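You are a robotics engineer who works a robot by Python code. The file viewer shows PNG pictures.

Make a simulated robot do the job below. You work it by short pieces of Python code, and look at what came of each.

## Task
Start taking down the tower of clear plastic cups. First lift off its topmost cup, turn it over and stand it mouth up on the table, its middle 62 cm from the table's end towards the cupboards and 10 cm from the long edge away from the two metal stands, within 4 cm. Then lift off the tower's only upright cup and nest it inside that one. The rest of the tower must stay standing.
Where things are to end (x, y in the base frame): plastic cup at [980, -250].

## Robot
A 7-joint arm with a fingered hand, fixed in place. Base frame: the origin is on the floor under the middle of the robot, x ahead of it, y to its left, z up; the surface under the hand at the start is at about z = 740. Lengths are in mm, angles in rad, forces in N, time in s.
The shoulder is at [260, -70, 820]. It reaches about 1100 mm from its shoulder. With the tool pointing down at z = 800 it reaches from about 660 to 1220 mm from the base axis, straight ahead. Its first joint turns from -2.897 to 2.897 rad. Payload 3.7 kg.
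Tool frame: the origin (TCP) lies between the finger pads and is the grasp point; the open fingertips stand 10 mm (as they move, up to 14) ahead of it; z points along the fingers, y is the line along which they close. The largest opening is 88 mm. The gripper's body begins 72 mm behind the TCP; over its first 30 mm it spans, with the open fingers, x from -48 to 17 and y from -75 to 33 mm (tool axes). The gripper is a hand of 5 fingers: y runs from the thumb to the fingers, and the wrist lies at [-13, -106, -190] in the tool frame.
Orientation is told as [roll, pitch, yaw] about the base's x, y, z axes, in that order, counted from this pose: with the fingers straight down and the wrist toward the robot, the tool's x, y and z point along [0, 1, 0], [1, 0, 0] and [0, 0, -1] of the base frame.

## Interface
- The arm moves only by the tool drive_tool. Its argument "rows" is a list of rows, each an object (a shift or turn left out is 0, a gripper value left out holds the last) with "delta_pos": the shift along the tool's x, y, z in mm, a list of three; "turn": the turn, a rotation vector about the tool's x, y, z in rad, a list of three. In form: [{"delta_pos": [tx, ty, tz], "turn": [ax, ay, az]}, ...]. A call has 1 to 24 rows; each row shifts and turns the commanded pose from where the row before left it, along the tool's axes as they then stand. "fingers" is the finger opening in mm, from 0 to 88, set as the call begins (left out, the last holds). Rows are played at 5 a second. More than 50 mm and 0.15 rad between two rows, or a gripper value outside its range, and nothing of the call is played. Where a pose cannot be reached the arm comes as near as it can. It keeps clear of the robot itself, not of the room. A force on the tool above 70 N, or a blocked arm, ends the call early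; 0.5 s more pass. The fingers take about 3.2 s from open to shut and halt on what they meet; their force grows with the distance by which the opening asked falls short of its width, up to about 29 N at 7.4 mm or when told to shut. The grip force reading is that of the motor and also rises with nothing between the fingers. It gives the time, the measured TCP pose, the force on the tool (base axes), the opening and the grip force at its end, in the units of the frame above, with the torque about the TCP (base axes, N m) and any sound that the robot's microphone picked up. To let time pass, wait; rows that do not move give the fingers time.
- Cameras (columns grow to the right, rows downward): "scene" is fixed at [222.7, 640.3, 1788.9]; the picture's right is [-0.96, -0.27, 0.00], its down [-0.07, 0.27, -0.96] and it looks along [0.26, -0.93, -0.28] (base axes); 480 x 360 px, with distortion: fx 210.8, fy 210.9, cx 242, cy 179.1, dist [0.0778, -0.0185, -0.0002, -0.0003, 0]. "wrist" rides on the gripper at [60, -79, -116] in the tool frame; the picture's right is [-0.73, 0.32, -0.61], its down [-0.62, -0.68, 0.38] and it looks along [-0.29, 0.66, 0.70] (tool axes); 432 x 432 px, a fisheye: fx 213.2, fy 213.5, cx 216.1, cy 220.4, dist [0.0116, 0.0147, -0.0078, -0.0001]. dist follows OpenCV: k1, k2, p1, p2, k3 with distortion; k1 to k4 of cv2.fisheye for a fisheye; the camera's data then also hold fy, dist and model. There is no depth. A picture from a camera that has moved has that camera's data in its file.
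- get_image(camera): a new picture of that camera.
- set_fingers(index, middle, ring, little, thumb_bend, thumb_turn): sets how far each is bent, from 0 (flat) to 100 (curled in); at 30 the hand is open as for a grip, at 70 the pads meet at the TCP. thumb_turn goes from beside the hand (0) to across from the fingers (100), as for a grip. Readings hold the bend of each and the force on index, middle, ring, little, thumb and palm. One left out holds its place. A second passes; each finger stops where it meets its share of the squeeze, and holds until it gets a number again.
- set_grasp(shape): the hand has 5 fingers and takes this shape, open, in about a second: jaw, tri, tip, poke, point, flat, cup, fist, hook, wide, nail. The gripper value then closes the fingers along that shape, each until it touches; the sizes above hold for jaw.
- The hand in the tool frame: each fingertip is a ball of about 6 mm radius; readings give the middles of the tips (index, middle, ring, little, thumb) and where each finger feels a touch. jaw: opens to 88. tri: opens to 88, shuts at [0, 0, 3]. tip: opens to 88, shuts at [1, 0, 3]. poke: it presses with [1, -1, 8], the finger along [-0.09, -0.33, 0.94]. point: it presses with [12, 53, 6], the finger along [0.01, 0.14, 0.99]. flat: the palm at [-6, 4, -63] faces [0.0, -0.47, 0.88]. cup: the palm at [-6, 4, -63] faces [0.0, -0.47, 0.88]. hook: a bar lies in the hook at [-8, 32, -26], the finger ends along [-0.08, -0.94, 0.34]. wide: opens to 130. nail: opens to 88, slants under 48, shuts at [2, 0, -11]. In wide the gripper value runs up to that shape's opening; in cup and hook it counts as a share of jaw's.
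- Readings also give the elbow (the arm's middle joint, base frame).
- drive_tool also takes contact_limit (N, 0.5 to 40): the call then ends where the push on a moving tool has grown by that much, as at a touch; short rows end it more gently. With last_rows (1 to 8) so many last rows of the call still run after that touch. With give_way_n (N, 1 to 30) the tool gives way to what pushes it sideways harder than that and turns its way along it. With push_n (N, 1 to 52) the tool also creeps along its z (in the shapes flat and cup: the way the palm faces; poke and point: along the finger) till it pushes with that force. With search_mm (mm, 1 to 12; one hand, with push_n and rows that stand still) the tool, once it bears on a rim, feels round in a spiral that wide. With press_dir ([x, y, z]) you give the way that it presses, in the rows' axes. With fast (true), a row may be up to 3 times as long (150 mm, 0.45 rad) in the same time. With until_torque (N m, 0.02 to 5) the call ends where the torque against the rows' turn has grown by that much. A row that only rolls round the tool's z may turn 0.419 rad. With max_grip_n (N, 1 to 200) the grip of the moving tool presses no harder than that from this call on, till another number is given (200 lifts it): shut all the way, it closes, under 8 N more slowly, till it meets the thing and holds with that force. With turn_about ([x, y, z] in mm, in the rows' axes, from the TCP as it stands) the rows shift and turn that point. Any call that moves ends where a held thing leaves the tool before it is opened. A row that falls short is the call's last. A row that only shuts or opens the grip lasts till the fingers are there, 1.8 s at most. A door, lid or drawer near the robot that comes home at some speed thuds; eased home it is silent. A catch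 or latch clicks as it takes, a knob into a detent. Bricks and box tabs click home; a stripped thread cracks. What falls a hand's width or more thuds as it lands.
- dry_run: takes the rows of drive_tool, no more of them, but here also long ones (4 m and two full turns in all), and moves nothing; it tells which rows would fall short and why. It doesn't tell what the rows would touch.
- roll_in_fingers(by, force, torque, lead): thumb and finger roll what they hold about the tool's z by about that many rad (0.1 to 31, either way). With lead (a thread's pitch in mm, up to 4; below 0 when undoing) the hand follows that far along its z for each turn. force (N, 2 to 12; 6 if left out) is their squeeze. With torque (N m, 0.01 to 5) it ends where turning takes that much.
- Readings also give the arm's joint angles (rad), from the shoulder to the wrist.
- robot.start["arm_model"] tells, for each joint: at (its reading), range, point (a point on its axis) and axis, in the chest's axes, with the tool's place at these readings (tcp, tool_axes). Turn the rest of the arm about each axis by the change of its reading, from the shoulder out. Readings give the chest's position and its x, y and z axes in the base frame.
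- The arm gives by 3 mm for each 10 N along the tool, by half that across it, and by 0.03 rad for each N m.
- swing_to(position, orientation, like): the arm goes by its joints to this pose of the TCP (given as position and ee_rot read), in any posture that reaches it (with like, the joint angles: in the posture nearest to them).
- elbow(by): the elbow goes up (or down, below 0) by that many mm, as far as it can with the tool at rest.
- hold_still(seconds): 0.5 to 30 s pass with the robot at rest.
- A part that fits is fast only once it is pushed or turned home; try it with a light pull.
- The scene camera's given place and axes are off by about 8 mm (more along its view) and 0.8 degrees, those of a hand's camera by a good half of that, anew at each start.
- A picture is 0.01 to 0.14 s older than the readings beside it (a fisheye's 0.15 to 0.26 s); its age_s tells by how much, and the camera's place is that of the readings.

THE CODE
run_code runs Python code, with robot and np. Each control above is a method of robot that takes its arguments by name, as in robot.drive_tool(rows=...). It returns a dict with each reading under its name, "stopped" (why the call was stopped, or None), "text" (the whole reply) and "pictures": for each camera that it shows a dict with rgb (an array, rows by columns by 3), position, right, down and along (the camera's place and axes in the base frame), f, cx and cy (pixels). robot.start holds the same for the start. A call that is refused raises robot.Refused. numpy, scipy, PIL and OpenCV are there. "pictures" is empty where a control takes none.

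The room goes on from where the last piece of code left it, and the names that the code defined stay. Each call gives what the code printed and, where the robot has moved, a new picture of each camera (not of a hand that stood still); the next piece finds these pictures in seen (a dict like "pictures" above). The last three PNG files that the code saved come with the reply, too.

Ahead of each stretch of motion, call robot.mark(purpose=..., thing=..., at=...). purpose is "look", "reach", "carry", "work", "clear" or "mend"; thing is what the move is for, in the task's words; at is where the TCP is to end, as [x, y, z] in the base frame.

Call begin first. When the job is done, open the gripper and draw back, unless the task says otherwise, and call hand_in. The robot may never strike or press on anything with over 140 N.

Request:
begin()

```text
The code runs in /workdir/runs/start0.
time: 0.0
position: [998.9, -72.9, 1074.3]
ee_rot: [-0.001, 0.001, 0.0]
ft_force: [-0.3, -0.5, 0.5]
moment: [0.03, 0.02, -0.05]
opening: 87.5
grasp_force: 0.1
shape: jaw
bend: [30.0, 30.0, 30.0, 30.0, 30.0, 97.0]
finger forces: [0.0, 0.0, 0.0, 0.0, 0.1, 0.0]
fingertips: [[5.0, 49.1, 2.5], [-8.6, 50.3, 2.9], [-22.7, 50.4, -0.1], [-36.5, 48.6, -16.1], [0.2, -49.7, 1.2]]
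joint angles: [-0.003, 0.393, -0.044, 1.206, 0.047, 0.897, -0.049]
elbow: [476.7, -70.9, 1234.7]
chest position: [260.4, -0.6, 819.0]
chest axes: [[1.0, 0.0, -0.0012], [0.0, 1.0, 0.0003], [0.0012, -0.0003, 1.0]]
at 0 s; pictures: scene, wrist
```

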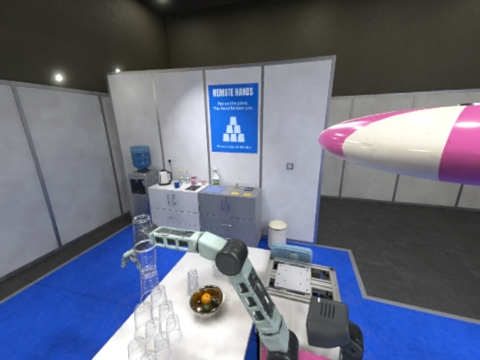

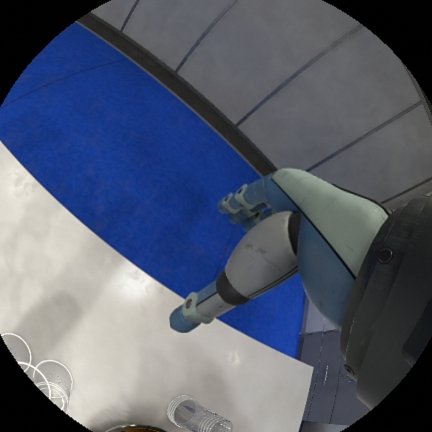

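```python
from PIL import Image
import cv2
s=robot.start
print({k:v for k,v in s.items() if k not in ('pictures',)})
for c,p in s['pictures'].items():
    print(c,{k:v for k,v in p.items() if k!='rgb'})
im=s['pictures']['scene']['rgb']
Image.fromarray(im).resize((1440,1080),Image.LANCZOS).save('a.png')
Image.fromarray(im[200:360,90:250]).resize((1280,1280),Image.BICUBIC).save('b.png')
Image.fromarray(s['pictures']['wrist']['rgb']).resize((1296,1296),Image.BICUBIC).save('c.png')
```

```text
{'stopped': None, 'text': 'time: 0.0\nposition: [998.9, -72.9, 1074.3]\nee_rot: [-0.001, 0.001, 0.0]\nft_force: [-0.3, -0.5, 0.5]\nmoment: [0.03, 0.02, -0.05]\nopening: 87.5\ngrasp_force: 0.1\nshape: jaw\nbend: [30.0, 30.0, 30.0, 30.0, 30.0, 97.0]\nfinger forces: [0.0, 0.0, 0.0, 0.0, 0.1, 0.0]\nfingertips: [[5.0, 49.1, 2.5], [-8.6, 50.3, 2.9], [-22.7, 50.4, -0.1], [-36.5, 48.6, -16.1], [0.2, -49.7, 1.2]]\njoint angles: [-0.003, 0.393, -0.044, 1.206, 0.047, 0.897, -0.049]\nelbow: [476.7, -70.9, 1234.7]\nchest position: [260.4, -0.6, 819.0]\nchest axes: [[1.0, 0.0, -0.0012], [0.0, 1.0, 0.0003], [0.0012, -0.0003, 1.0]]', 'time': 0.0, 'position': [998.9, -72.9, 1074.3], 'ee_rot': [-0.001, 0.001, 0.0], 'ft_force': [-0.3, -0.5, 0.5], 'moment': [0.03, 0.02, -0.05], 'opening': 87.5, 'grasp_force': 0.1, 'shape': 'jaw', 'bend': [30.0, 30.0, 30.0, 30.0, 30.0, 97.0], 'finger forces': [0.0, 0.0, 0.0, 0.0, 0.1, 0.0], 'fingertips': [[5.0, 49.1, 2.5], [-8.6, 50.3, 2.9], [-22.7, 50.4, -0.1], [-36.5, 48.6, -16.1], [0.2, -49.7, 1.2]], 'joint angles': [-0.003, 0.393, -0.044, 1.206, 0.047, 0.897, -0.049], 'elbow': [476.7, -70.9, 1234.7], 'chest position': [260.4, -0.6, 819.0], 'chest axes': [[1.0, 0.0, -0.0012], [0.0, 1.0, 0.0003], [0.0012, -0.0003, 1.0]], 'arm_model': {'at': [-0.00332, 0.39287, -0.04451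, 1.2055, 0.04643, 0.8978, -0.04887], 'range': [[-2.86234, 2.86234], [-1.46608, 2.05949], [-2.56563, 2.56563], [0.03491, 2.56563], [-2.86234, 2.86234], [-2.00713, 2.00713], [-3.00197, 3.00197]], 'point': [[-0.8, -69.8, -159.3], [-1.0, -69.7, 0.7], [52.4, -69.5, 130.0], [215.7, -70.7, 415.8], [349.0, -75.1, 454.2], [630.0, -85.8, 446.9], [672.2, -85.8, 391.0]], 'axis': [[0.0012, -0.0003, -1.0], [-0.0034, 1.0, -0.0003], [0.3818, 0.0016, 0.9243], [0.0377, 0.9991, -0.0173], [0.9989, -0.0381, -0.026], [0.0389, 0.9988, 0.0291], [0.6031, -0.0002, -0.7976]], 'slides': [False, False, False, False, False, False, False], 'tcp': [736.2, -73.3, 257.2], 'tool_axes': [[0.0, 1.0, -0.0003], [1.0, 0.0, 0.0017], [0.0017, -0.0003, -1.0]]}}
scene {'position': array([ 222.7,  640.3, 1788.9]), 'right': array([-0.9633, -0.2684,  0.    ]), 'down': array([-0.0744,  0.2671, -0.9608]), 'along': array([ 0.2578, -0.9256, -0.2773]), 'f': 210.8, 'cx': 242.0, 'cy': 179.1, 'fy': 210.9, 'dist': array([ 0.0778, -0.0185, -0.0002, -0.0003,  0.    ]), 'model': 'radial', 'age_s': 0.042}
wrist {'position': array([ 920. ,  -13.6, 1191.2]), 'right': array([ 0.3234, -0.7271,  0.6056]), 'down': array([-0.6817, -0.6229, -0.3839]), 'along': array([ 0.6563, -0.2886, -0.6971]), 'f': 213.2, 'cx': 216.1, 'cy': 220.4, 'fy': 213.5, 'dist': array([ 0.0116,  0.0147, -0.0078, -0.0001]), 'model': 'fisheye', 'age_s': 0.169}
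at 0 s; pictures: a.png, b.png, c.png
```

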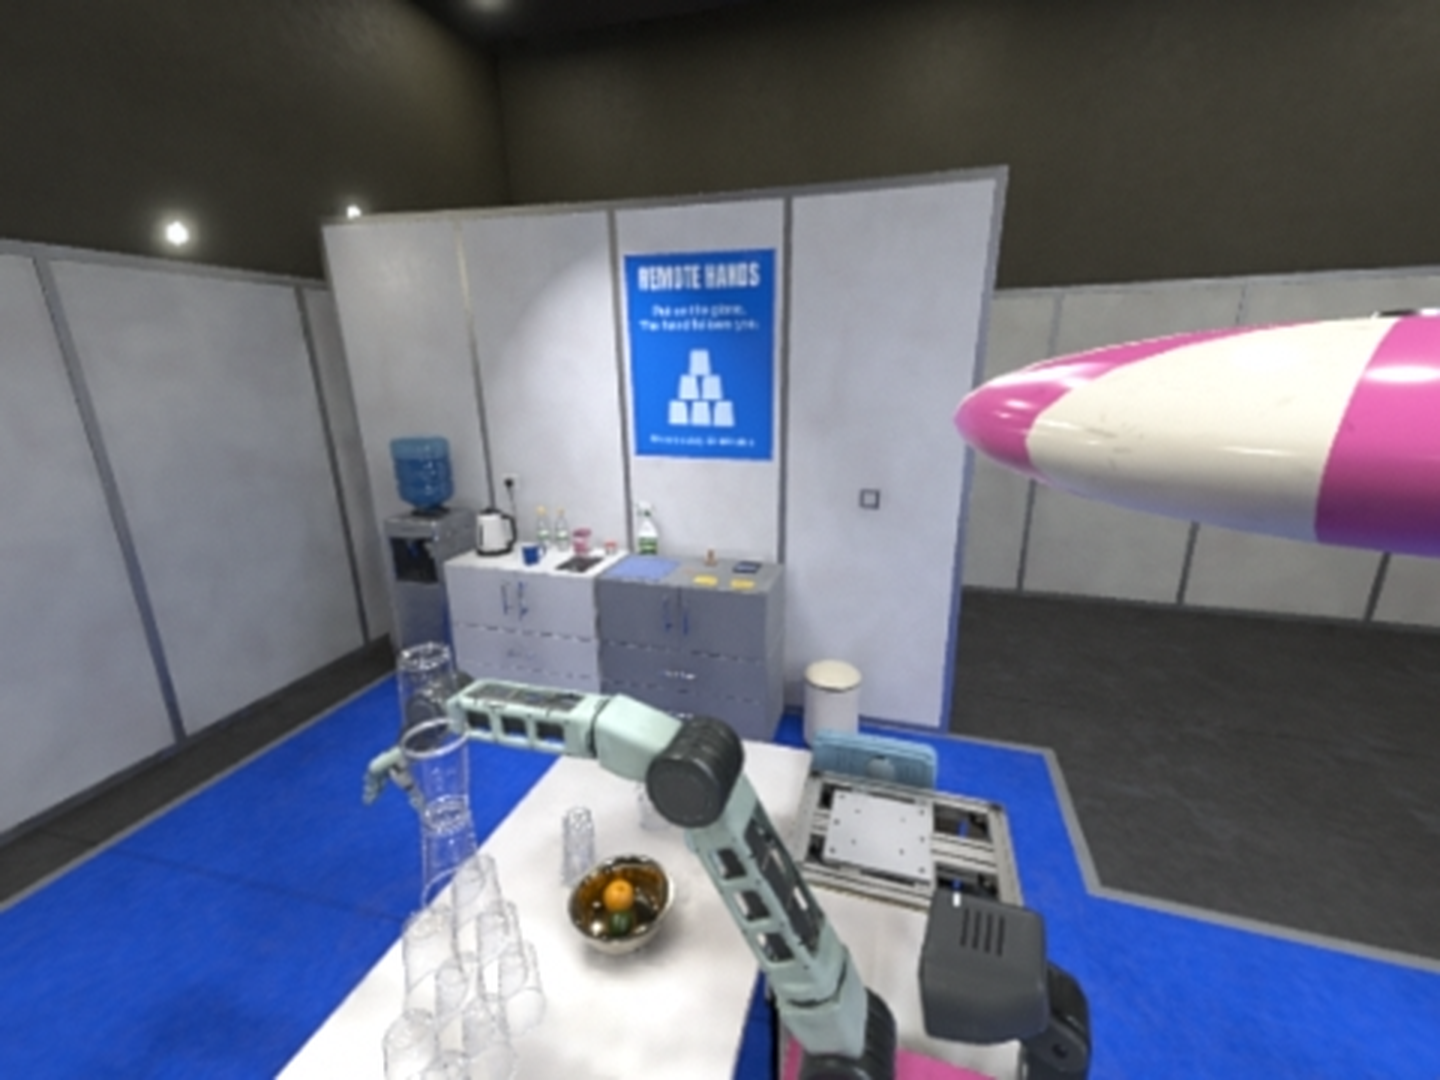

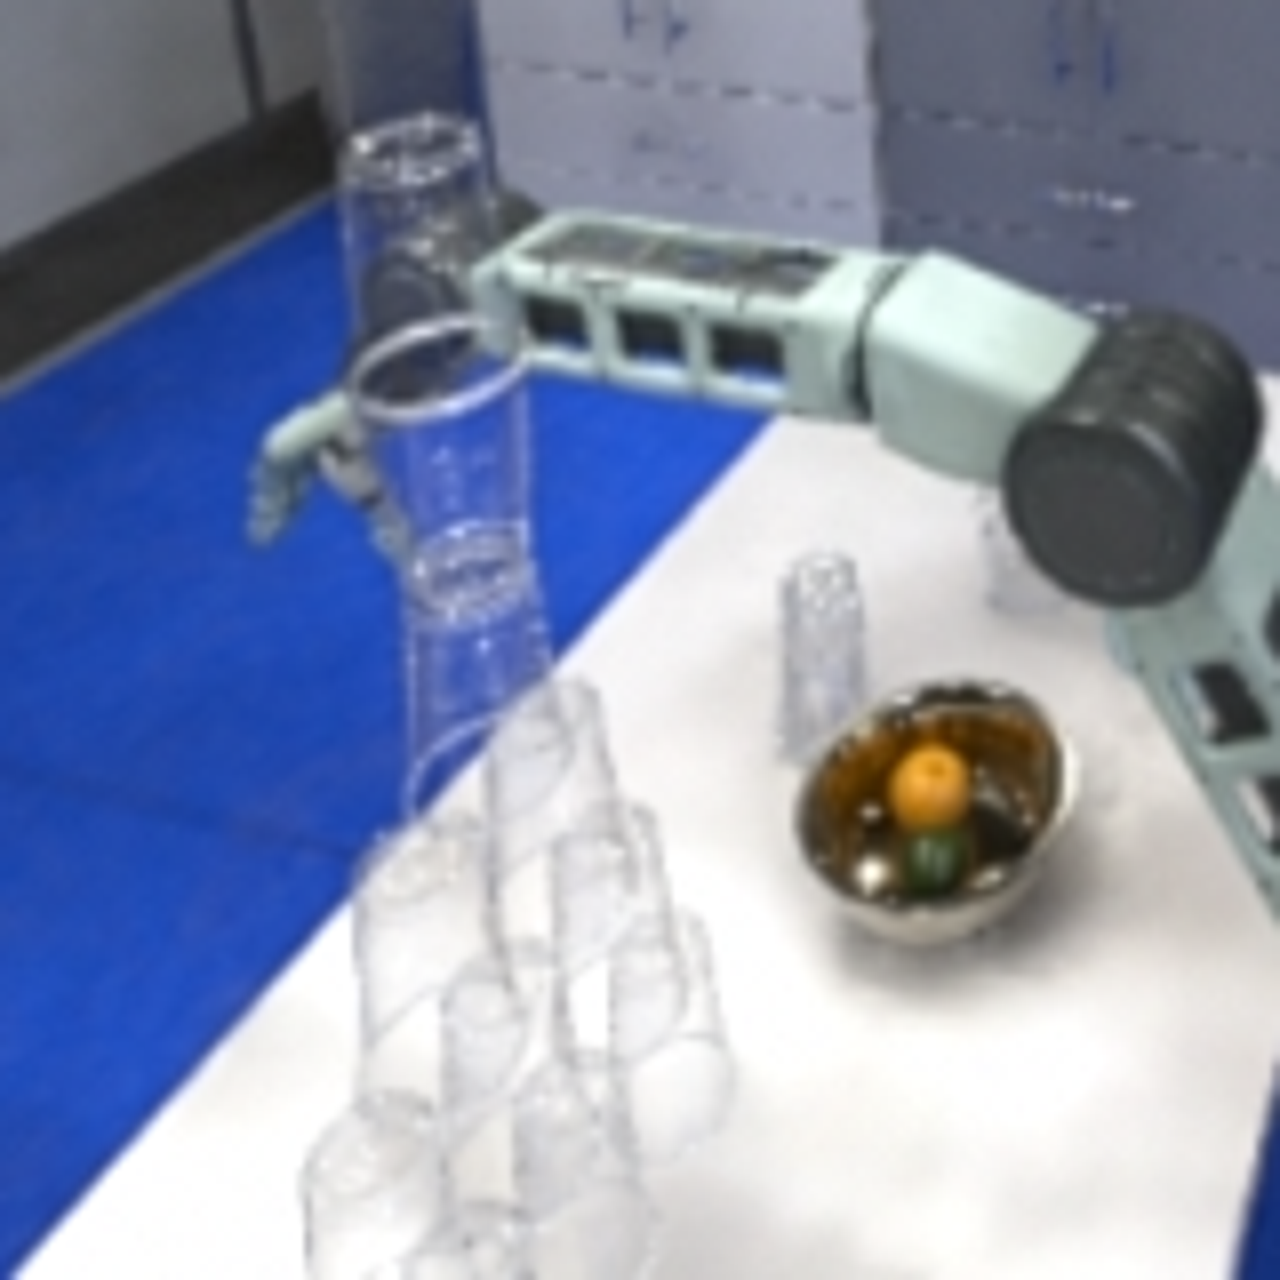

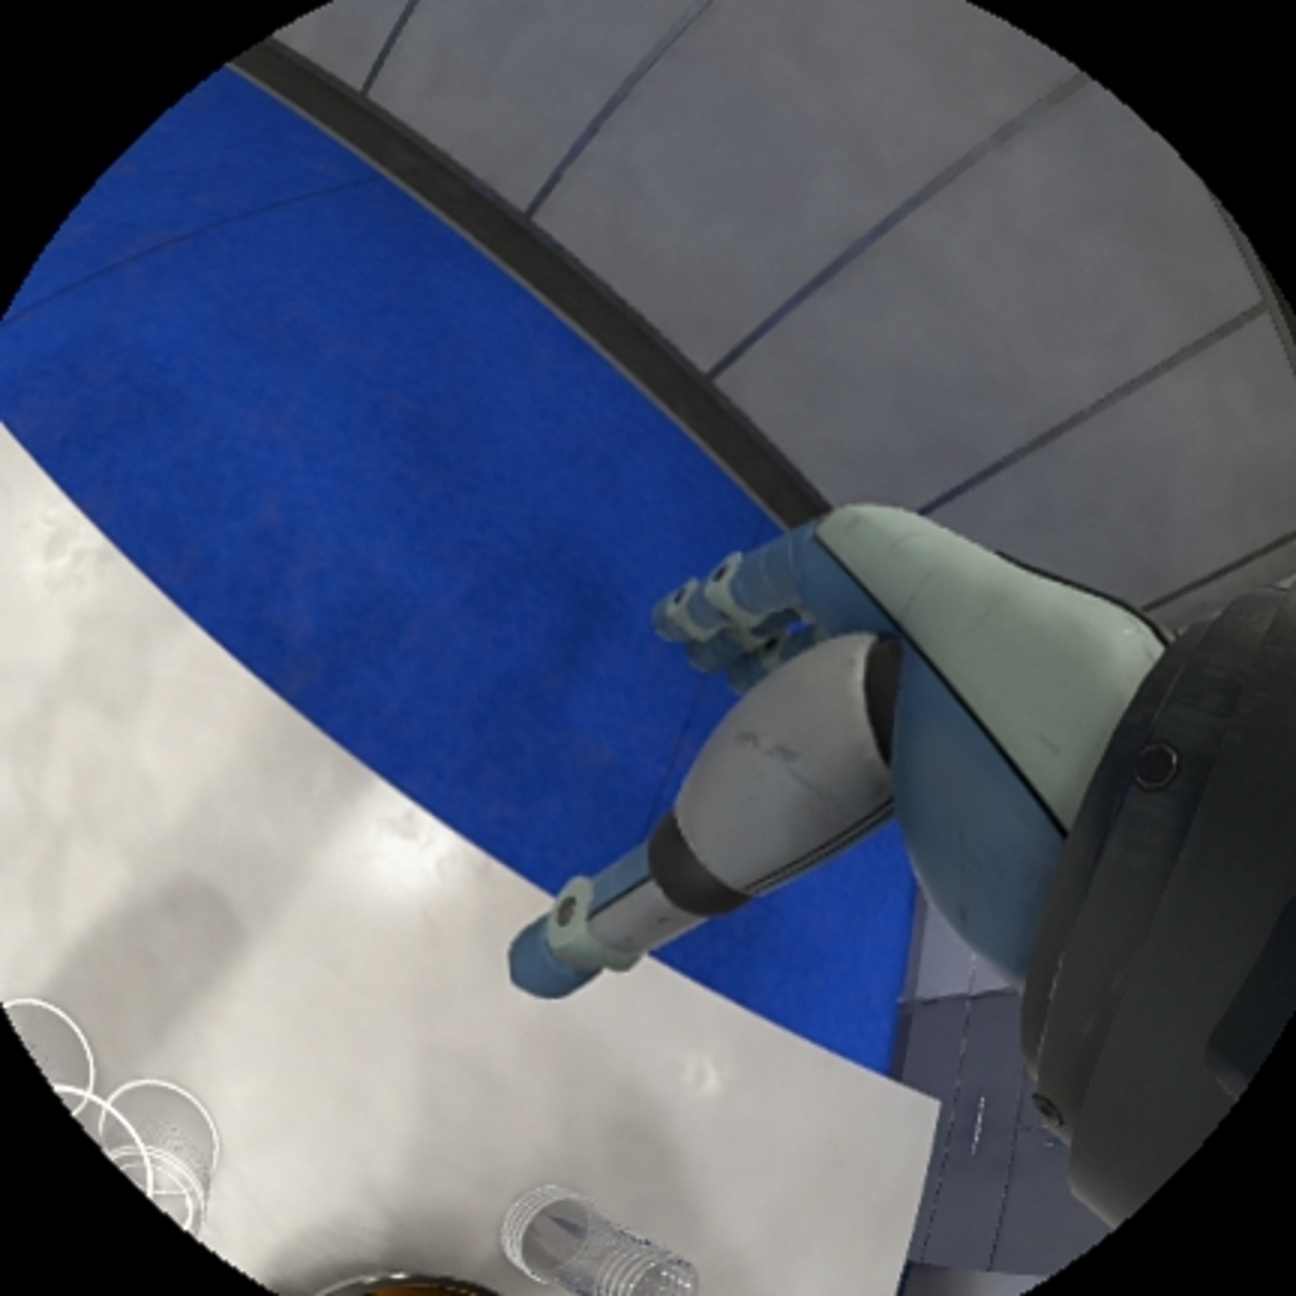

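```python
from scipy.spatial.transform import Rotation as Rot
from scipy.optimize import least_squares
np.set_printoptions(precision=3,suppress=True,linewidth=150)
def camR(p): return np.stack([p['right'],p['down'],p['along']],1)
def K(p): return np.array([[p['f'],0,p['cx']],[0,p['fy'],p['cy']],[0,0,1.]])
def proj(p,X):
    X=np.atleast_2d(X).astype(float)
    c=(X-p['position'])@camR(p)
    d=np.array(p['dist'])
    if p['model']=='fisheye':
        r=np.hypot(c[:,0],c[:,1]); th=np.arctan2(r,c[:,2])
        thd=th*(1+d[0]*th**2+d[1]*th**4+d[2]*th**6+d[3]*th**8)
        k=thd/np.maximum(r,1e-9)
        return np.stack([p['f']*c[:,0]*k+p['cx'],p['fy']*c[:,1]*k+p['cy']],1)
    return cv2.projectPoints(c,np.zeros(3),np.zeros(3),K(p),d)[0][:,0]
def ray(p,uv):
    uv=np.atleast_2d(uv).astype(float)
    d=np.array(p['dist'])
    if p['model']=='fisheye':
        x=(uv[:,0]-p['cx'])/p['f'];y=(uv[:,1]-p['cy'])/p['fy'];r=np.hypot(x,y);th=r.copy()
        for i in range(30): th=r/(1+d[0]*th**2+d[1]*th**4+d[2]*th**6+d[3]*th**8)
        c=np.stack([x/r*np.sin(th),y/r*np.sin(th),np.cos(th)],1)
    else:
        u=cv2.undistortPointsIter(uv[:,None],K(p),d,None,None,(3,100,1e-9))[:,0]
        c=np.c_[u,np.ones(len(u))];c/=np.linalg.norm(c,axis=1)[:,None]
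    return c@camR(p).T
def onz(p,uv,z):
    r=ray(p,uv);return p['position']+r*((z-p['position'][2])/r[:,2])[:,None]
S0=s['pictures']['scene'];W0=s['pictures']['wrist']
f3=lambda a:(np.array(a,float)+.5)/3-.5
fb=lambda a:(np.array(a,float)+.5)/8-.5+[90,200]
print('table edge scene',onz(S0,fb([[15,1279],[350,900],[555,668],[780,420]]),740))
print('table other',onz(S0,f3([[735,1070],[757,975],[750,741],[808,750]]),740))
print('table edge wrist',onz(W0,f3([[0,422],[300,712],[550,893],[800,1040],[940,1102],[900,1290]]),740))
print('wrist cups',onz(W0,f3([[160,1140],[35,1060],[550,1235],[150,1080],[217,1150],[102,1120]]),740))
print('scene cups',onz(S0,fb([[680,1095],[820,745],[1025,590]]),740))
for name,uv in dict(top=[412,150],rim=[440,367],bot=[470,570]).items():
    print(name)
    for z in range(1050,1500,50): print(onz(S0,fb([uv]),z))
print(proj(S0,[[998.9+50,-72.9,1072],[998.9-50,-72.9,1073]]),fb([[262,530],[400,552]]))
```

```text
table edge scene [[1066.413  110.465  740.   ]
 [1064.542 -129.627  740.   ]
 [1062.857 -345.749  740.   ]
 [1054.57  -686.152  740.   ]]
table other [[ 408.099  -71.164  740.   ]
 [ 409.025 -224.639  740.   ]
 [ 581.469 -890.143  740.   ]
 [ 417.84  -893.183  740.   ]]
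table edge wrist [[1084.121  389.065  740.   ]
 [1085.176   26.756  740.   ]
 [1085.315 -208.151  740.   ]
 [1079.978 -530.181  740.   ]
 [1081.089 -849.148  740.   ]
 [ 817.75  -857.457  740.   ]]
wrist cups [[ 785.549  -46.622  740.   ]
 [ 781.732   42.978  740.   ]
 [ 833.192 -326.013  740.   ]
 [ 817.695  -24.18   740.   ]
 [ 799.742  -80.525  740.   ]
 [ 775.23    -9.905  740.   ]]
scene cups [[ 765.924  -66.912  740.   ]
 [ 814.198 -328.295  740.   ]
 [ 723.742 -524.63   740.   ]]
top
[[1360.195 -585.033 1050.   ]]
[[1283.223 -502.117 1100.   ]]
[[1206.251 -419.201 1150.   ]]
[[1129.278 -336.285 1200.   ]]
[[1052.306 -253.369 1250.   ]]
[[ 975.334 -170.453 1300.   ]]
[[ 898.362  -87.537 1350.   ]]
[[ 821.39    -4.621 1400.   ]]
[[ 744.417   78.295 1450.   ]]
rim
[[1087.238 -290.488 1050.   ]]
[[1028.736 -227.503 1100.   ]]
[[ 970.234 -164.518 1150.   ]]
[[ 911.733 -101.534 1200.   ]]
[[ 853.231  -38.549 1250.   ]]
[[ 794.729   24.436 1300.   ]]
[[ 736.228   87.42  1350.   ]]
[[ 677.726  150.405 1400.   ]]
[[ 619.224  213.39  1450.   ]]
bot
[[ 917.173 -111.164 1050.   ]]
[[ 870.179  -60.314 1100.   ]]
[[ 823.186   -9.464 1150.   ]]
[[ 776.192   41.387 1200.   ]]
[[ 729.198   92.237 1250.   ]]
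[[ 682.204  143.087 1300.   ]]
[[ 635.211  193.937 1350.   ]]
[[ 588.217  244.787 1400.   ]]
[[ 541.223  295.637 1450.   ]]
[[119.118 267.905]
 [136.561 271.093]] [[122.312 265.812]
 [139.562 268.562]]
at 0 s; pictures: none, as the robot has not moved
```

```python
def grab(cam,n=6):
    ims=[]
    for i in range(n):
        r=robot.get_image(camera=cam); p=r['pictures'][cam]; ims.append(p['rgb'].astype(float))
    p=dict(p); p['rgb']=np.clip(np.mean(ims,0),0,255).astype(np.uint8); p['fl']=np.mean(ims,0)
    p['sd']=np.std(ims,0).mean()
    return p
S0=grab('scene');W0=grab('wrist')
print(S0['sd'],W0['sd'])
def crop(p,x0,y0,x1,y1,k,name,polys=(),gain=None):
    im=cv2.resize(p['rgb'][y0:y1,x0:x1],None,fx=k,fy=k,interpolation=cv2.INTER_CUBIC)
    if gain: im=np.clip((im.astype(float)-gain[0])*255/(gain[1]-gain[0]),0,255).astype(np.uint8)
    im=np.ascontiguousarray(im)
    for P,col in polys:
        uv=(proj(p,P)-[x0,y0]+.5)*k-.5
        for q in uv:
            if np.all(np.abs(q)<5000): cv2.circle(im,(int(round(q[0])),int(round(q[1]))),1 if len(uv)>8 else 3,col,-1)
    Image.fromarray(im).save(name)
crop(S0,115,275,195,360,14,'a.png',gain=(140,255))
crop(S0,115,205,180,305,13,'b.png')
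crop(W0,0,320,250,432,6,'c.png')
```

```text
0.670683084552825 4.993092196469611
at 0 s; pictures: a.png, b.png, c.png
```

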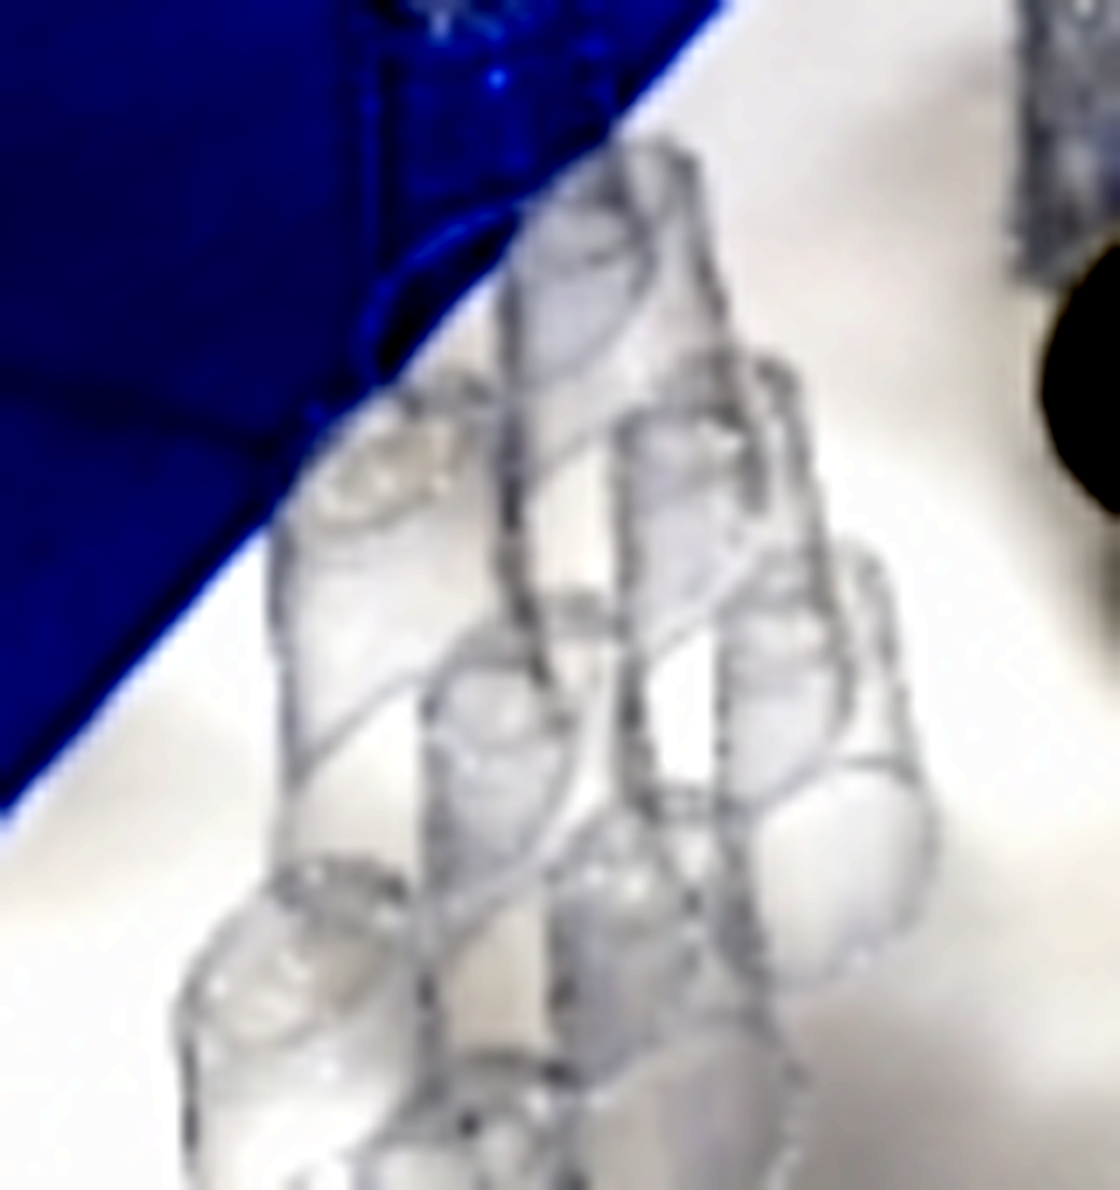

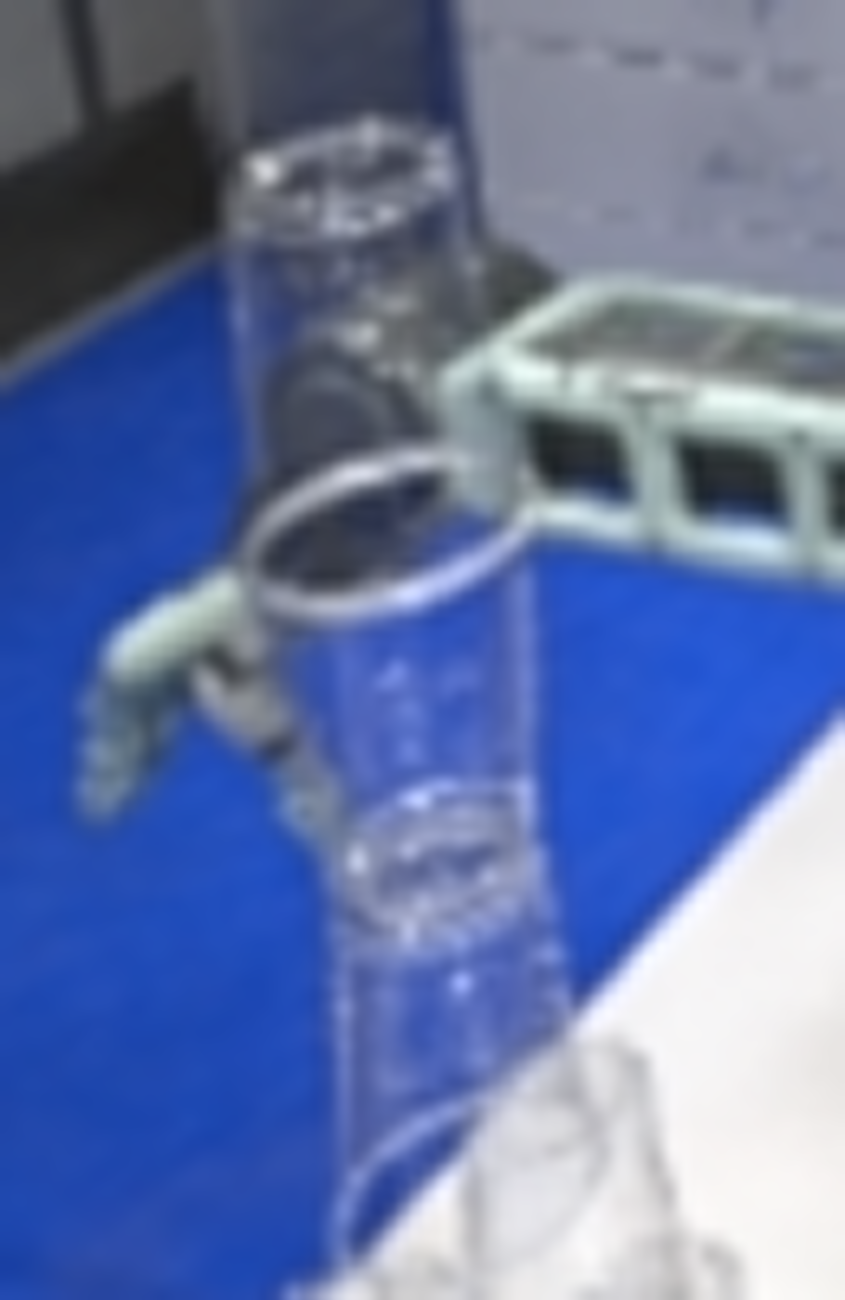

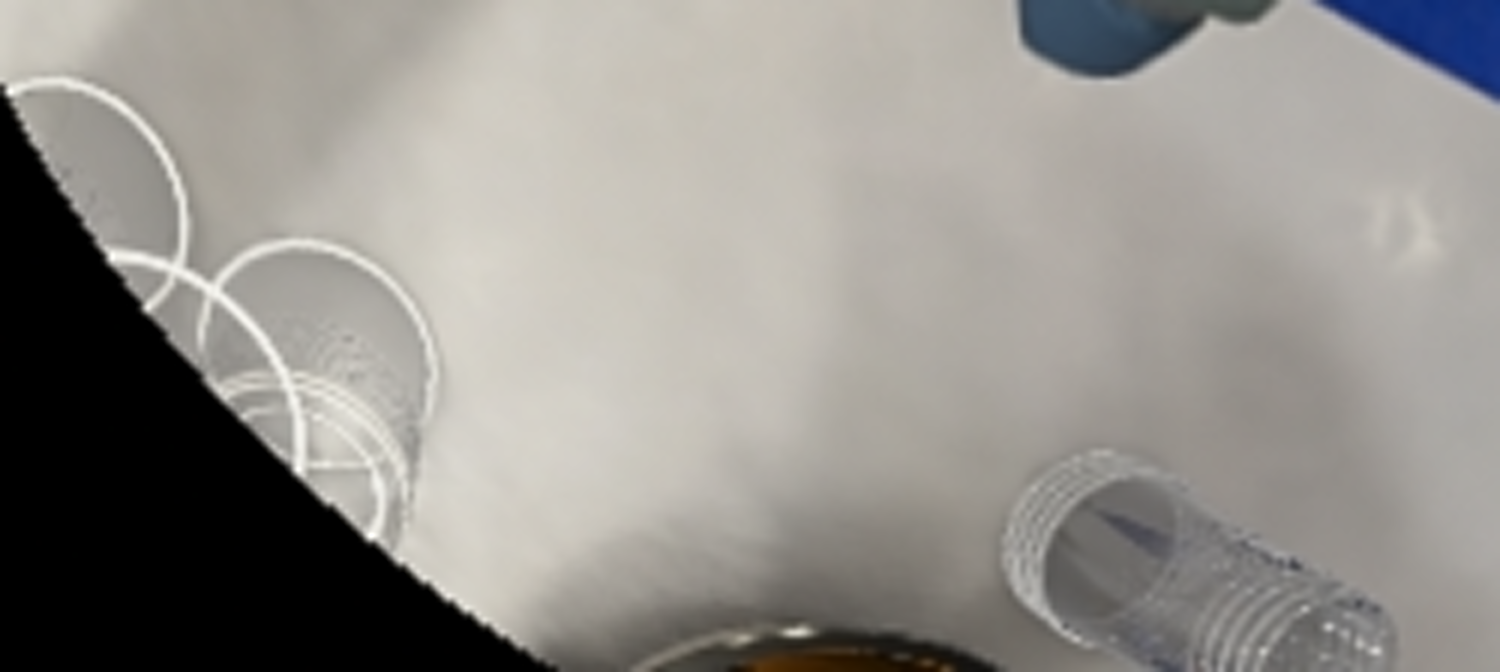

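```python
def unc(pts,x0,y0,k): return (np.array(pts,float)+.5)/k-.5+[x0,y0]
R0=np.array([[0,1,0],[1,0,0],[0,0,-1.]]).T
def toolR(rpy): return Rot.from_euler('xyz',rpy).as_matrix()@R0
def corr(p,d):
    q=dict(p);R=camR(p);u,_,vt=np.linalg.svd(R);R=u@vt
    q['position']=p['position']+R@d[:3]
    R=R@Rot.from_rotvec(d[3:6]).as_matrix()
    q['right'],q['down'],q['along']=R.T
    return q
def circ(c,r,n=180,ax=(0,0,1)):
    ax=np.array(ax,float);ax/=np.linalg.norm(ax)
    u=np.cross(ax,[0.3,0.9,0.1]);u/=np.linalg.norm(u);v=np.cross(ax,u)
    t=np.linspace(0,2*np.pi,n,endpoint=False)
    return np.array(c)+r*(np.cos(t)[:,None]*u+np.sin(t)[:,None]*v)
def dcurve(p,P,uv,closed=True):
    a=proj(p,P);b=np.roll(a,-1,0)
    if not closed:a=a[:-1];b=b[:-1]
    d=b-a;w=uv[:,None]-a[None]
    t=np.clip((w*d).sum(2)/(d*d).sum(1),0,1)
    e=w-t[...,None]*d;n=np.linalg.norm(e,axis=2);i=n.argmin(1);j=np.arange(len(uv))
    return n[j,i]*np.sign(d[i,0]*e[j,i,1]-d[i,1]*e[j,i,0])
def edge_pts(p,cols,guess):
    out=[]
    im=p['fl'][...,0]
    for c,g in zip(cols,guess):
        g=int(g);v=im[g-7:g+8,c];mid=(v[:3].mean()+v[-3:].mean())/2
        i=np.argmax(v>mid);out.append([c,g-7+i-1+(mid-v[i-1])/(v[i]-v[i-1])])
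    return np.array(out)
cs=[98,105,112,120,128,165,172,180]
eS=edge_pts(S0,cs,np.interp(cs,[91.4,133.3,159,187],[359.4,312,283,252]))
cw=[8,30,60,100,140,170,230,260,285]
eW=edge_pts(W0,cw,np.interp(cw,[0,50,100,183,266,313],[140,192,237,297,346,367]))
print(eS,eW)
ow=lambda pts:unc(pts,0,320,6); ob=lambda pts:unc(pts,115,205,13); oa=lambda pts:unc(pts,115,275,14)
obs0=[('W',-1.5,0,'R',ow([(300,243),(350,253),(400,292),(427,340),(435,380),(425,420),(250,254),(215,290),(203,340)])),
('W',-.5,0,'R',ow([(10,90),(55,80),(100,92),(145,125),(175,175),(185,225),(175,275),(150,303)])),
('W',-1,1,'R',ow([(112,256),(160,262),(215,292),(260,340),(290,395),(301,450)])),
('S',0,5,'R',ob([(250,570),(290,510),(360,470),(430,457),(528,510),(470,570),(390,602),(320,612),(265,595)])),
('S',0,6,'r',ob([(232,205),(265,160),(370,125),(440,145),(452,170),(400,215),(330,238),(260,232)])),
('S',0,4,'r',ob([(340,880),(360,830),(420,795),(480,785),(535,860),(490,920),(410,945),(355,925)])),
('S',0,3,'R',ob([(345,1215),(380,1160),(430,1120),(470,1102),(605,1140),(570,1215),(520,1255)])),
('S',-1.5,0,'R',oa([(870,765),(920,785),(935,840),(900,920),(850,970),(780,800)])),
('S',1,2,'r',oa([(340,865),(410,900),(270,900),(190,1000),(250,1045),(350,1000)])),
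]
P0=np.array(s['position']);Rt0=toolR(s['ee_rot']);tips0=P0+np.array(s['fingertips'])@Rt0.T
def res(v):
    Sx=corr(S0,v[:6]);Wx=corr(W0,v[6:12]);x0,y0,yaw,sp,h,R,r,xe,ye,zt=v[12:]
    o=[v[:3]/[8,8,12],v[3:6]/.014,v[6:9]/5,v[9:12]/.008,[(zt-740)/3,(xe-1080)/4,(ye+870)/6]]
    for c,k,l,t,uv in obs0:
        cc=[x0-np.sin(yaw)*sp*k,y0+np.cos(yaw)*sp*k,zt+l*h]
        o.append(dcurve(Sx if c=='S' else Wx,circ(cc,R if t=='R' else r),uv)/.6)
    L=np.c_[np.full(100,xe),np.linspace(-900,500,100),np.full(100,zt)]
    o+= [dcurve(Sx,L[:80],eS,False)/.5,dcurve(Wx,L,eW,False)/.5,(proj(Wx,[xe,ye,zt])[0]-f3([940,1102]))/.7]
    o+= [(proj(Sx,tips0[4])[0]-ob([312,832]))/1.5,(proj(Sx,tips0[0])[0]-ob([95,805]))/1]
    o+= [(proj(Wx,tips0[4])[0]-f3([545,962]))/3,(proj(Wx,tips0[0])[0]-f3([674,620]))/2]
    return np.concatenate(o)
v0=np.r_[np.zeros(12),780,75,0,85,115,39,28,1080,-870,740]
sol=least_squares(res,v0,x_scale=np.r_[[5]*3,[.01]*3,[5]*3,[.01]*3,5,5,.02,1,1,1,1,3,3,3]);v=sol.x
sd=np.sqrt(np.diag(np.linalg.inv(sol.jac.T@sol.jac)))
print(v,sd,sol.cost*2,len(sol.fun),sol.fun[-10:],sep='\n')
Sx=corr(S0,v[:6]);Wx=corr(W0,v[6:12])
def tower(x0,y0,yaw,sp,h,R,r,zt,n=60):
    o=[]
    for l in range(6):
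        m=max(4-l,1)
        for k in np.arange(m)-(m-1)/2:
            c=np.array([x0-np.sin(yaw)*sp*k,y0+np.cos(yaw)*sp*k,zt+l*h])
            a,b=(r,R) if l==4 else (R,r)
            o+=[(circ(c,a,n),(255,0,0)),(circ(c+[0,0,h],b,n),(0,200,0))]
    return o
T=tower(*v[12:19],v[21])
crop(Sx,105,205,200,360,9,'a.png',T+[(tips0,(255,255,0))])
crop(Wx,0,150,330,432,4,'b.png',T+[(tips0,(255,255,0))])
```

```text
[[ 98.    351.307]
 [105.    343.424]
 [112.    335.67 ]
 [120.    326.71 ]
 [128.    317.621]
 [165.    275.731]
 [172.    267.863]
 [180.    258.836]] [[  8.    149.586]
 [ 30.    173.574]
 [ 60.    202.947]
 [100.    237.631]
 [140.    268.639]
 [170.    289.43 ]
 [230.    326.078]
 [260.    341.857]
 [285.    354.117]]
[ -14.17    15.465  -21.715    0.016   -0.001   -0.004   -1.18     2.003    3.387   -0.018    0.014   -0.014  780.585   71.565    0.02    85.962
  115.486   37.222   28.012 1078.056 -878.627  742.897]
[4.685 6.471 8.043 0.004 0.004 0.003 1.334 1.477 2.654 0.004 0.004 0.002 2.487 2.018 0.008 0.765 0.76  0.401 0.647 2.037 5.386 2.43 ]
178.1936774437793
109
[-1.22  -1.011  1.659  0.667  1.398  0.691  0.073 -0.541  0.231 -0.531]
at 0 s; pictures: a.png, b.png
```

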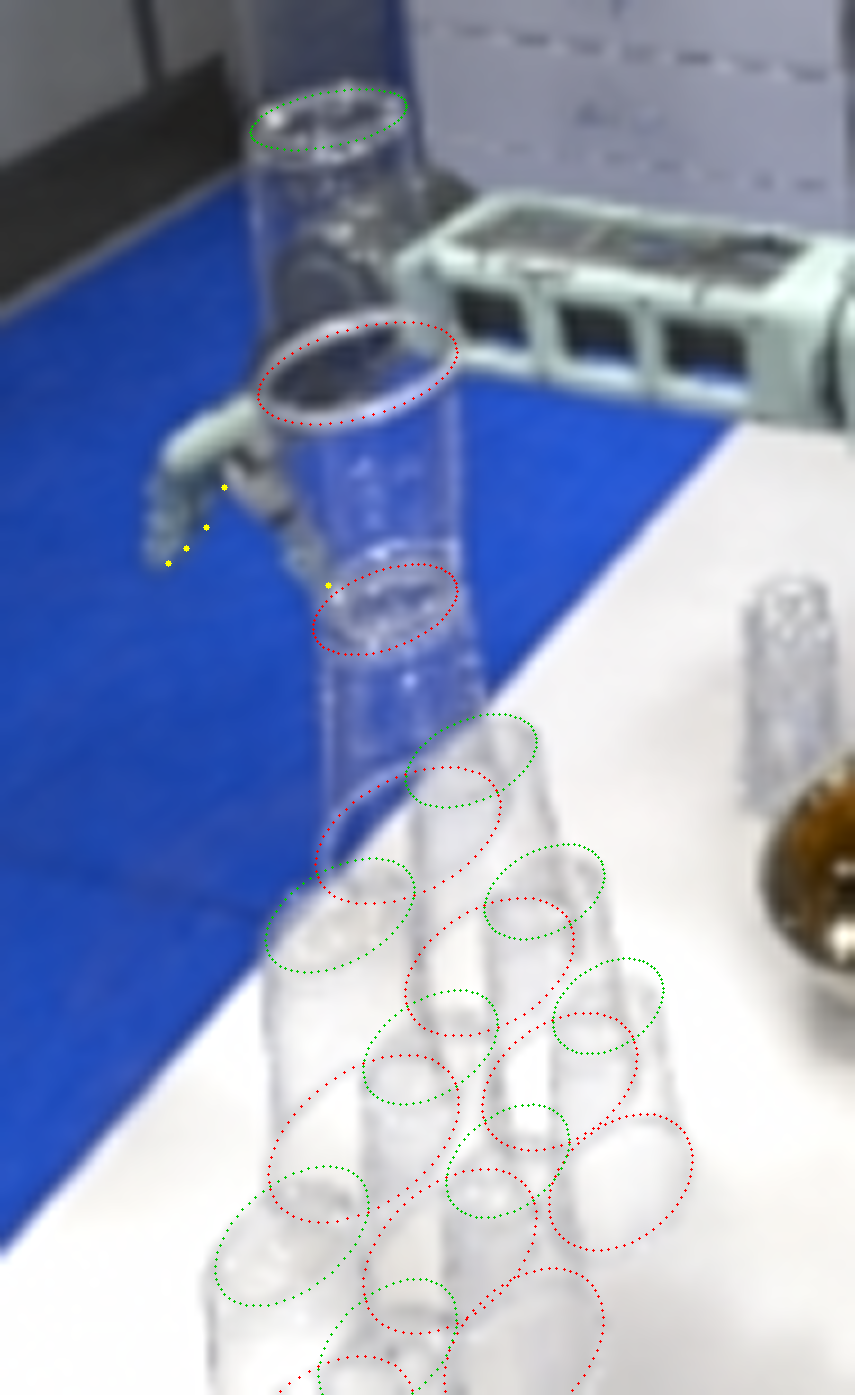

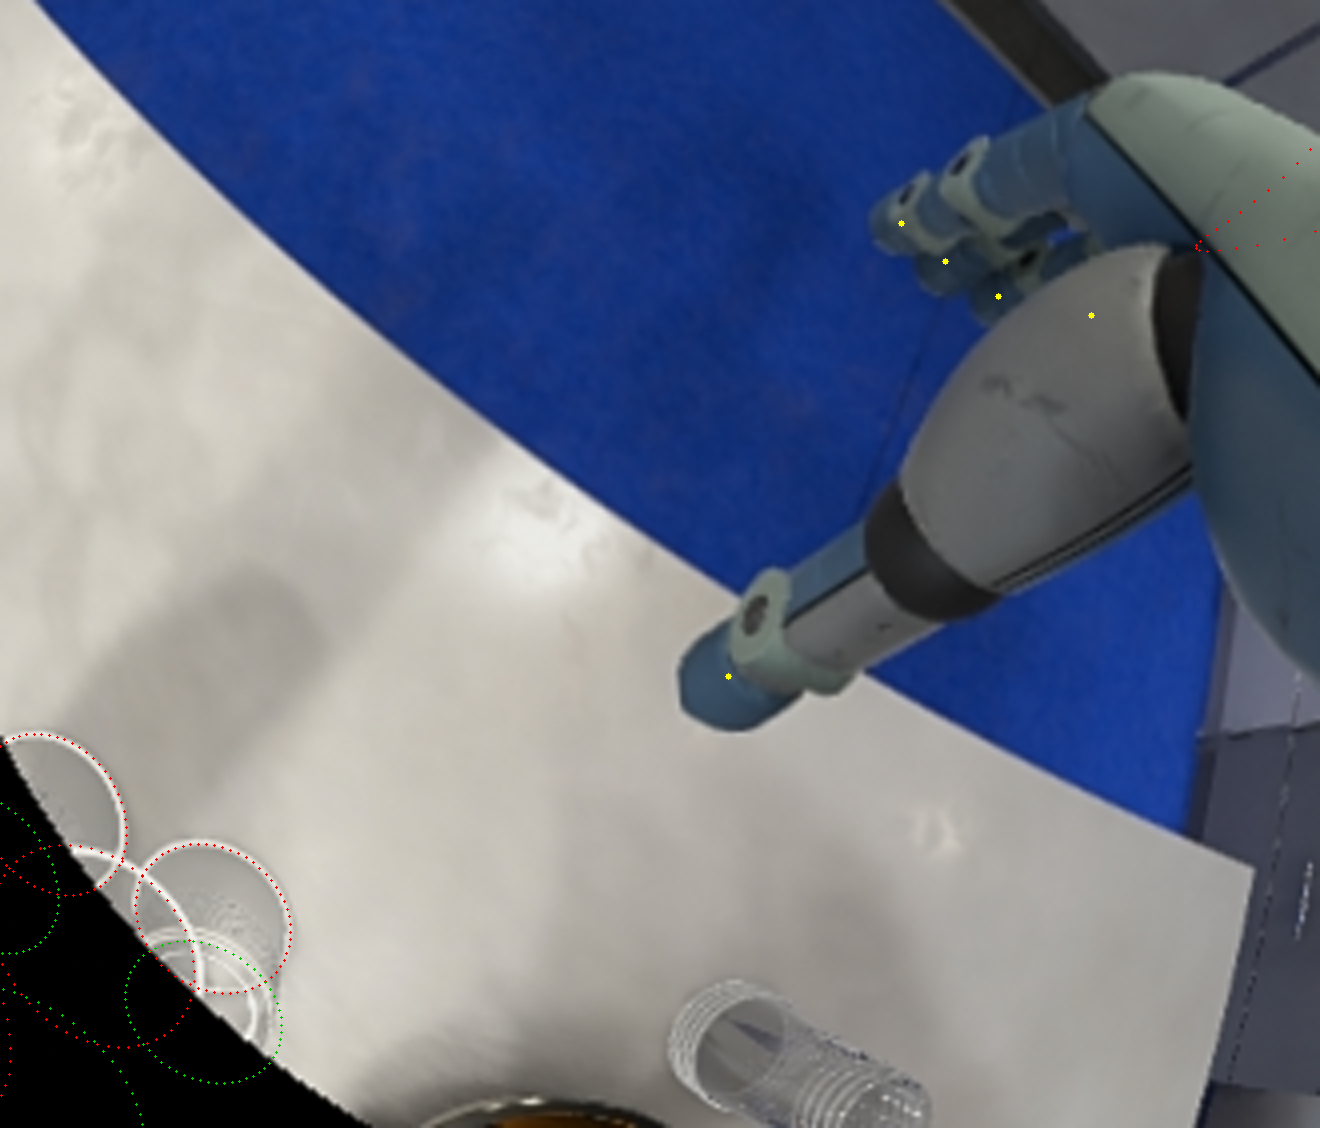

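```python
bS=fb([(797,825),(820,760),(880,705),(960,682),(1030,697),(1075,760),(1060,820),(1000,880),(920,908),(850,900),(810,870)])
bW=ow([(640,668),(700,643),(760,632),(820,630),(880,636),(940,650)])
def rb(u):
    C=circ(u[:3],u[3]);return np.r_[dcurve(Sx,C,bS),dcurve(Wx,C,bW)]
sb=least_squares(rb,[700,-200,820,100]);print('bowl',sb.x,sb.fun)
st=onz(Wx,ow([(1090,540)]),742)[0];print('stack',st,onz(Sx,fb([[820,745]]),742))
for z in (860,880,900): print(z,onz(Sx,fb([[826,578]]),z),onz(Wx,ow([(1335,655)]),z))
print('other',onz(Sx,fb([[1025,590]]),742))
crop(Sx,170,240,250,330,14,'a.png',[(circ(sb.x[:3],sb.x[3]),(255,0,0)),(circ(st,38),(255,0,0)),(circ(st+[0,0,140],29),(255,0,0))])
am=s['arm_model'];Cp=np.array(s['chest position']);CA=np.array(s['chest axes']).T
q0=np.array(am['at']);JP=np.array(am['point']);JA=np.array(am['axis']);JA/=np.linalg.norm(JA,axis=1)[:,None];RG=np.array(am['range'])
def fk(q):
    R=np.eye(3);t=np.zeros(3);pts=[];axs=[]
    for i in range(7):
        pts.append(R@JP[i]+t);axs.append(R@JA[i])
        Ri=Rot.from_rotvec(JA[i]*(q[i]-q0[i])).as_matrix()
        t=t+R@(JP[i]-Ri@JP[i]);R=R@Ri
    return Cp+CA@(R@np.array(am['tcp'])+t),CA@R@np.array(am['tool_axes']).T,Cp+np.array(pts)@CA.T,np.array(axs)@CA.T
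print(fk(q0))
crop(Sx,110,200,320,360,6,'b.png',[(fk(q0)[2],(255,0,0))])
```

```text
bowl [ 694.399 -246.448  804.29    97.691] [-0.759 -0.982 -0.313  0.389  0.866  0.658 -0.346 -0.873 -0.716 -0.406 -0.339  0.579  0.897  0.507 -0.01  -0.43  -0.512]
stack [ 830.332 -333.518  742.   ] [[ 828.07  -321.256  742.   ]]
860 [[ 837.677 -358.811  860.   ]] [[ 831.658 -355.599  860.   ]]
880 [[ 824.459 -336.483  880.   ]] [[ 837.084 -334.788  880.   ]]
900 [[ 811.241 -314.155  900.   ]] [[ 842.511 -313.977  900.   ]]
other [[ 739.142 -522.479  742.   ]]
(array([ 996.909,  -73.977, 1075.295]), array([[-0.   ,  1.   ,  0.001],
       [ 1.   , -0.   ,  0.   ],
       [ 0.   ,  0.001, -1.   ]]), array([[ 259.409,  -70.352,  659.68 ],
       [ 259.401,  -70.3  ,  819.68 ],
       [ 312.956,  -70.139,  948.916],
       [ 476.599,  -71.425, 1234.52 ],
       [ 609.945,  -75.836, 1272.759],
       [ 890.936,  -86.534, 1265.118],
       [ 933.069,  -86.517, 1209.168]]), array([[-0.   ,  0.   , -1.   ],
       [-0.003,  1.   ,  0.   ],
       [ 0.383,  0.001,  0.924],
       [ 0.038,  0.999, -0.017],
       [ 0.999, -0.038, -0.027],
       [ 0.039,  0.999,  0.029],
       [ 0.602,  0.   , -0.798]]))
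at 0 s; pictures: a.png, b.png
```

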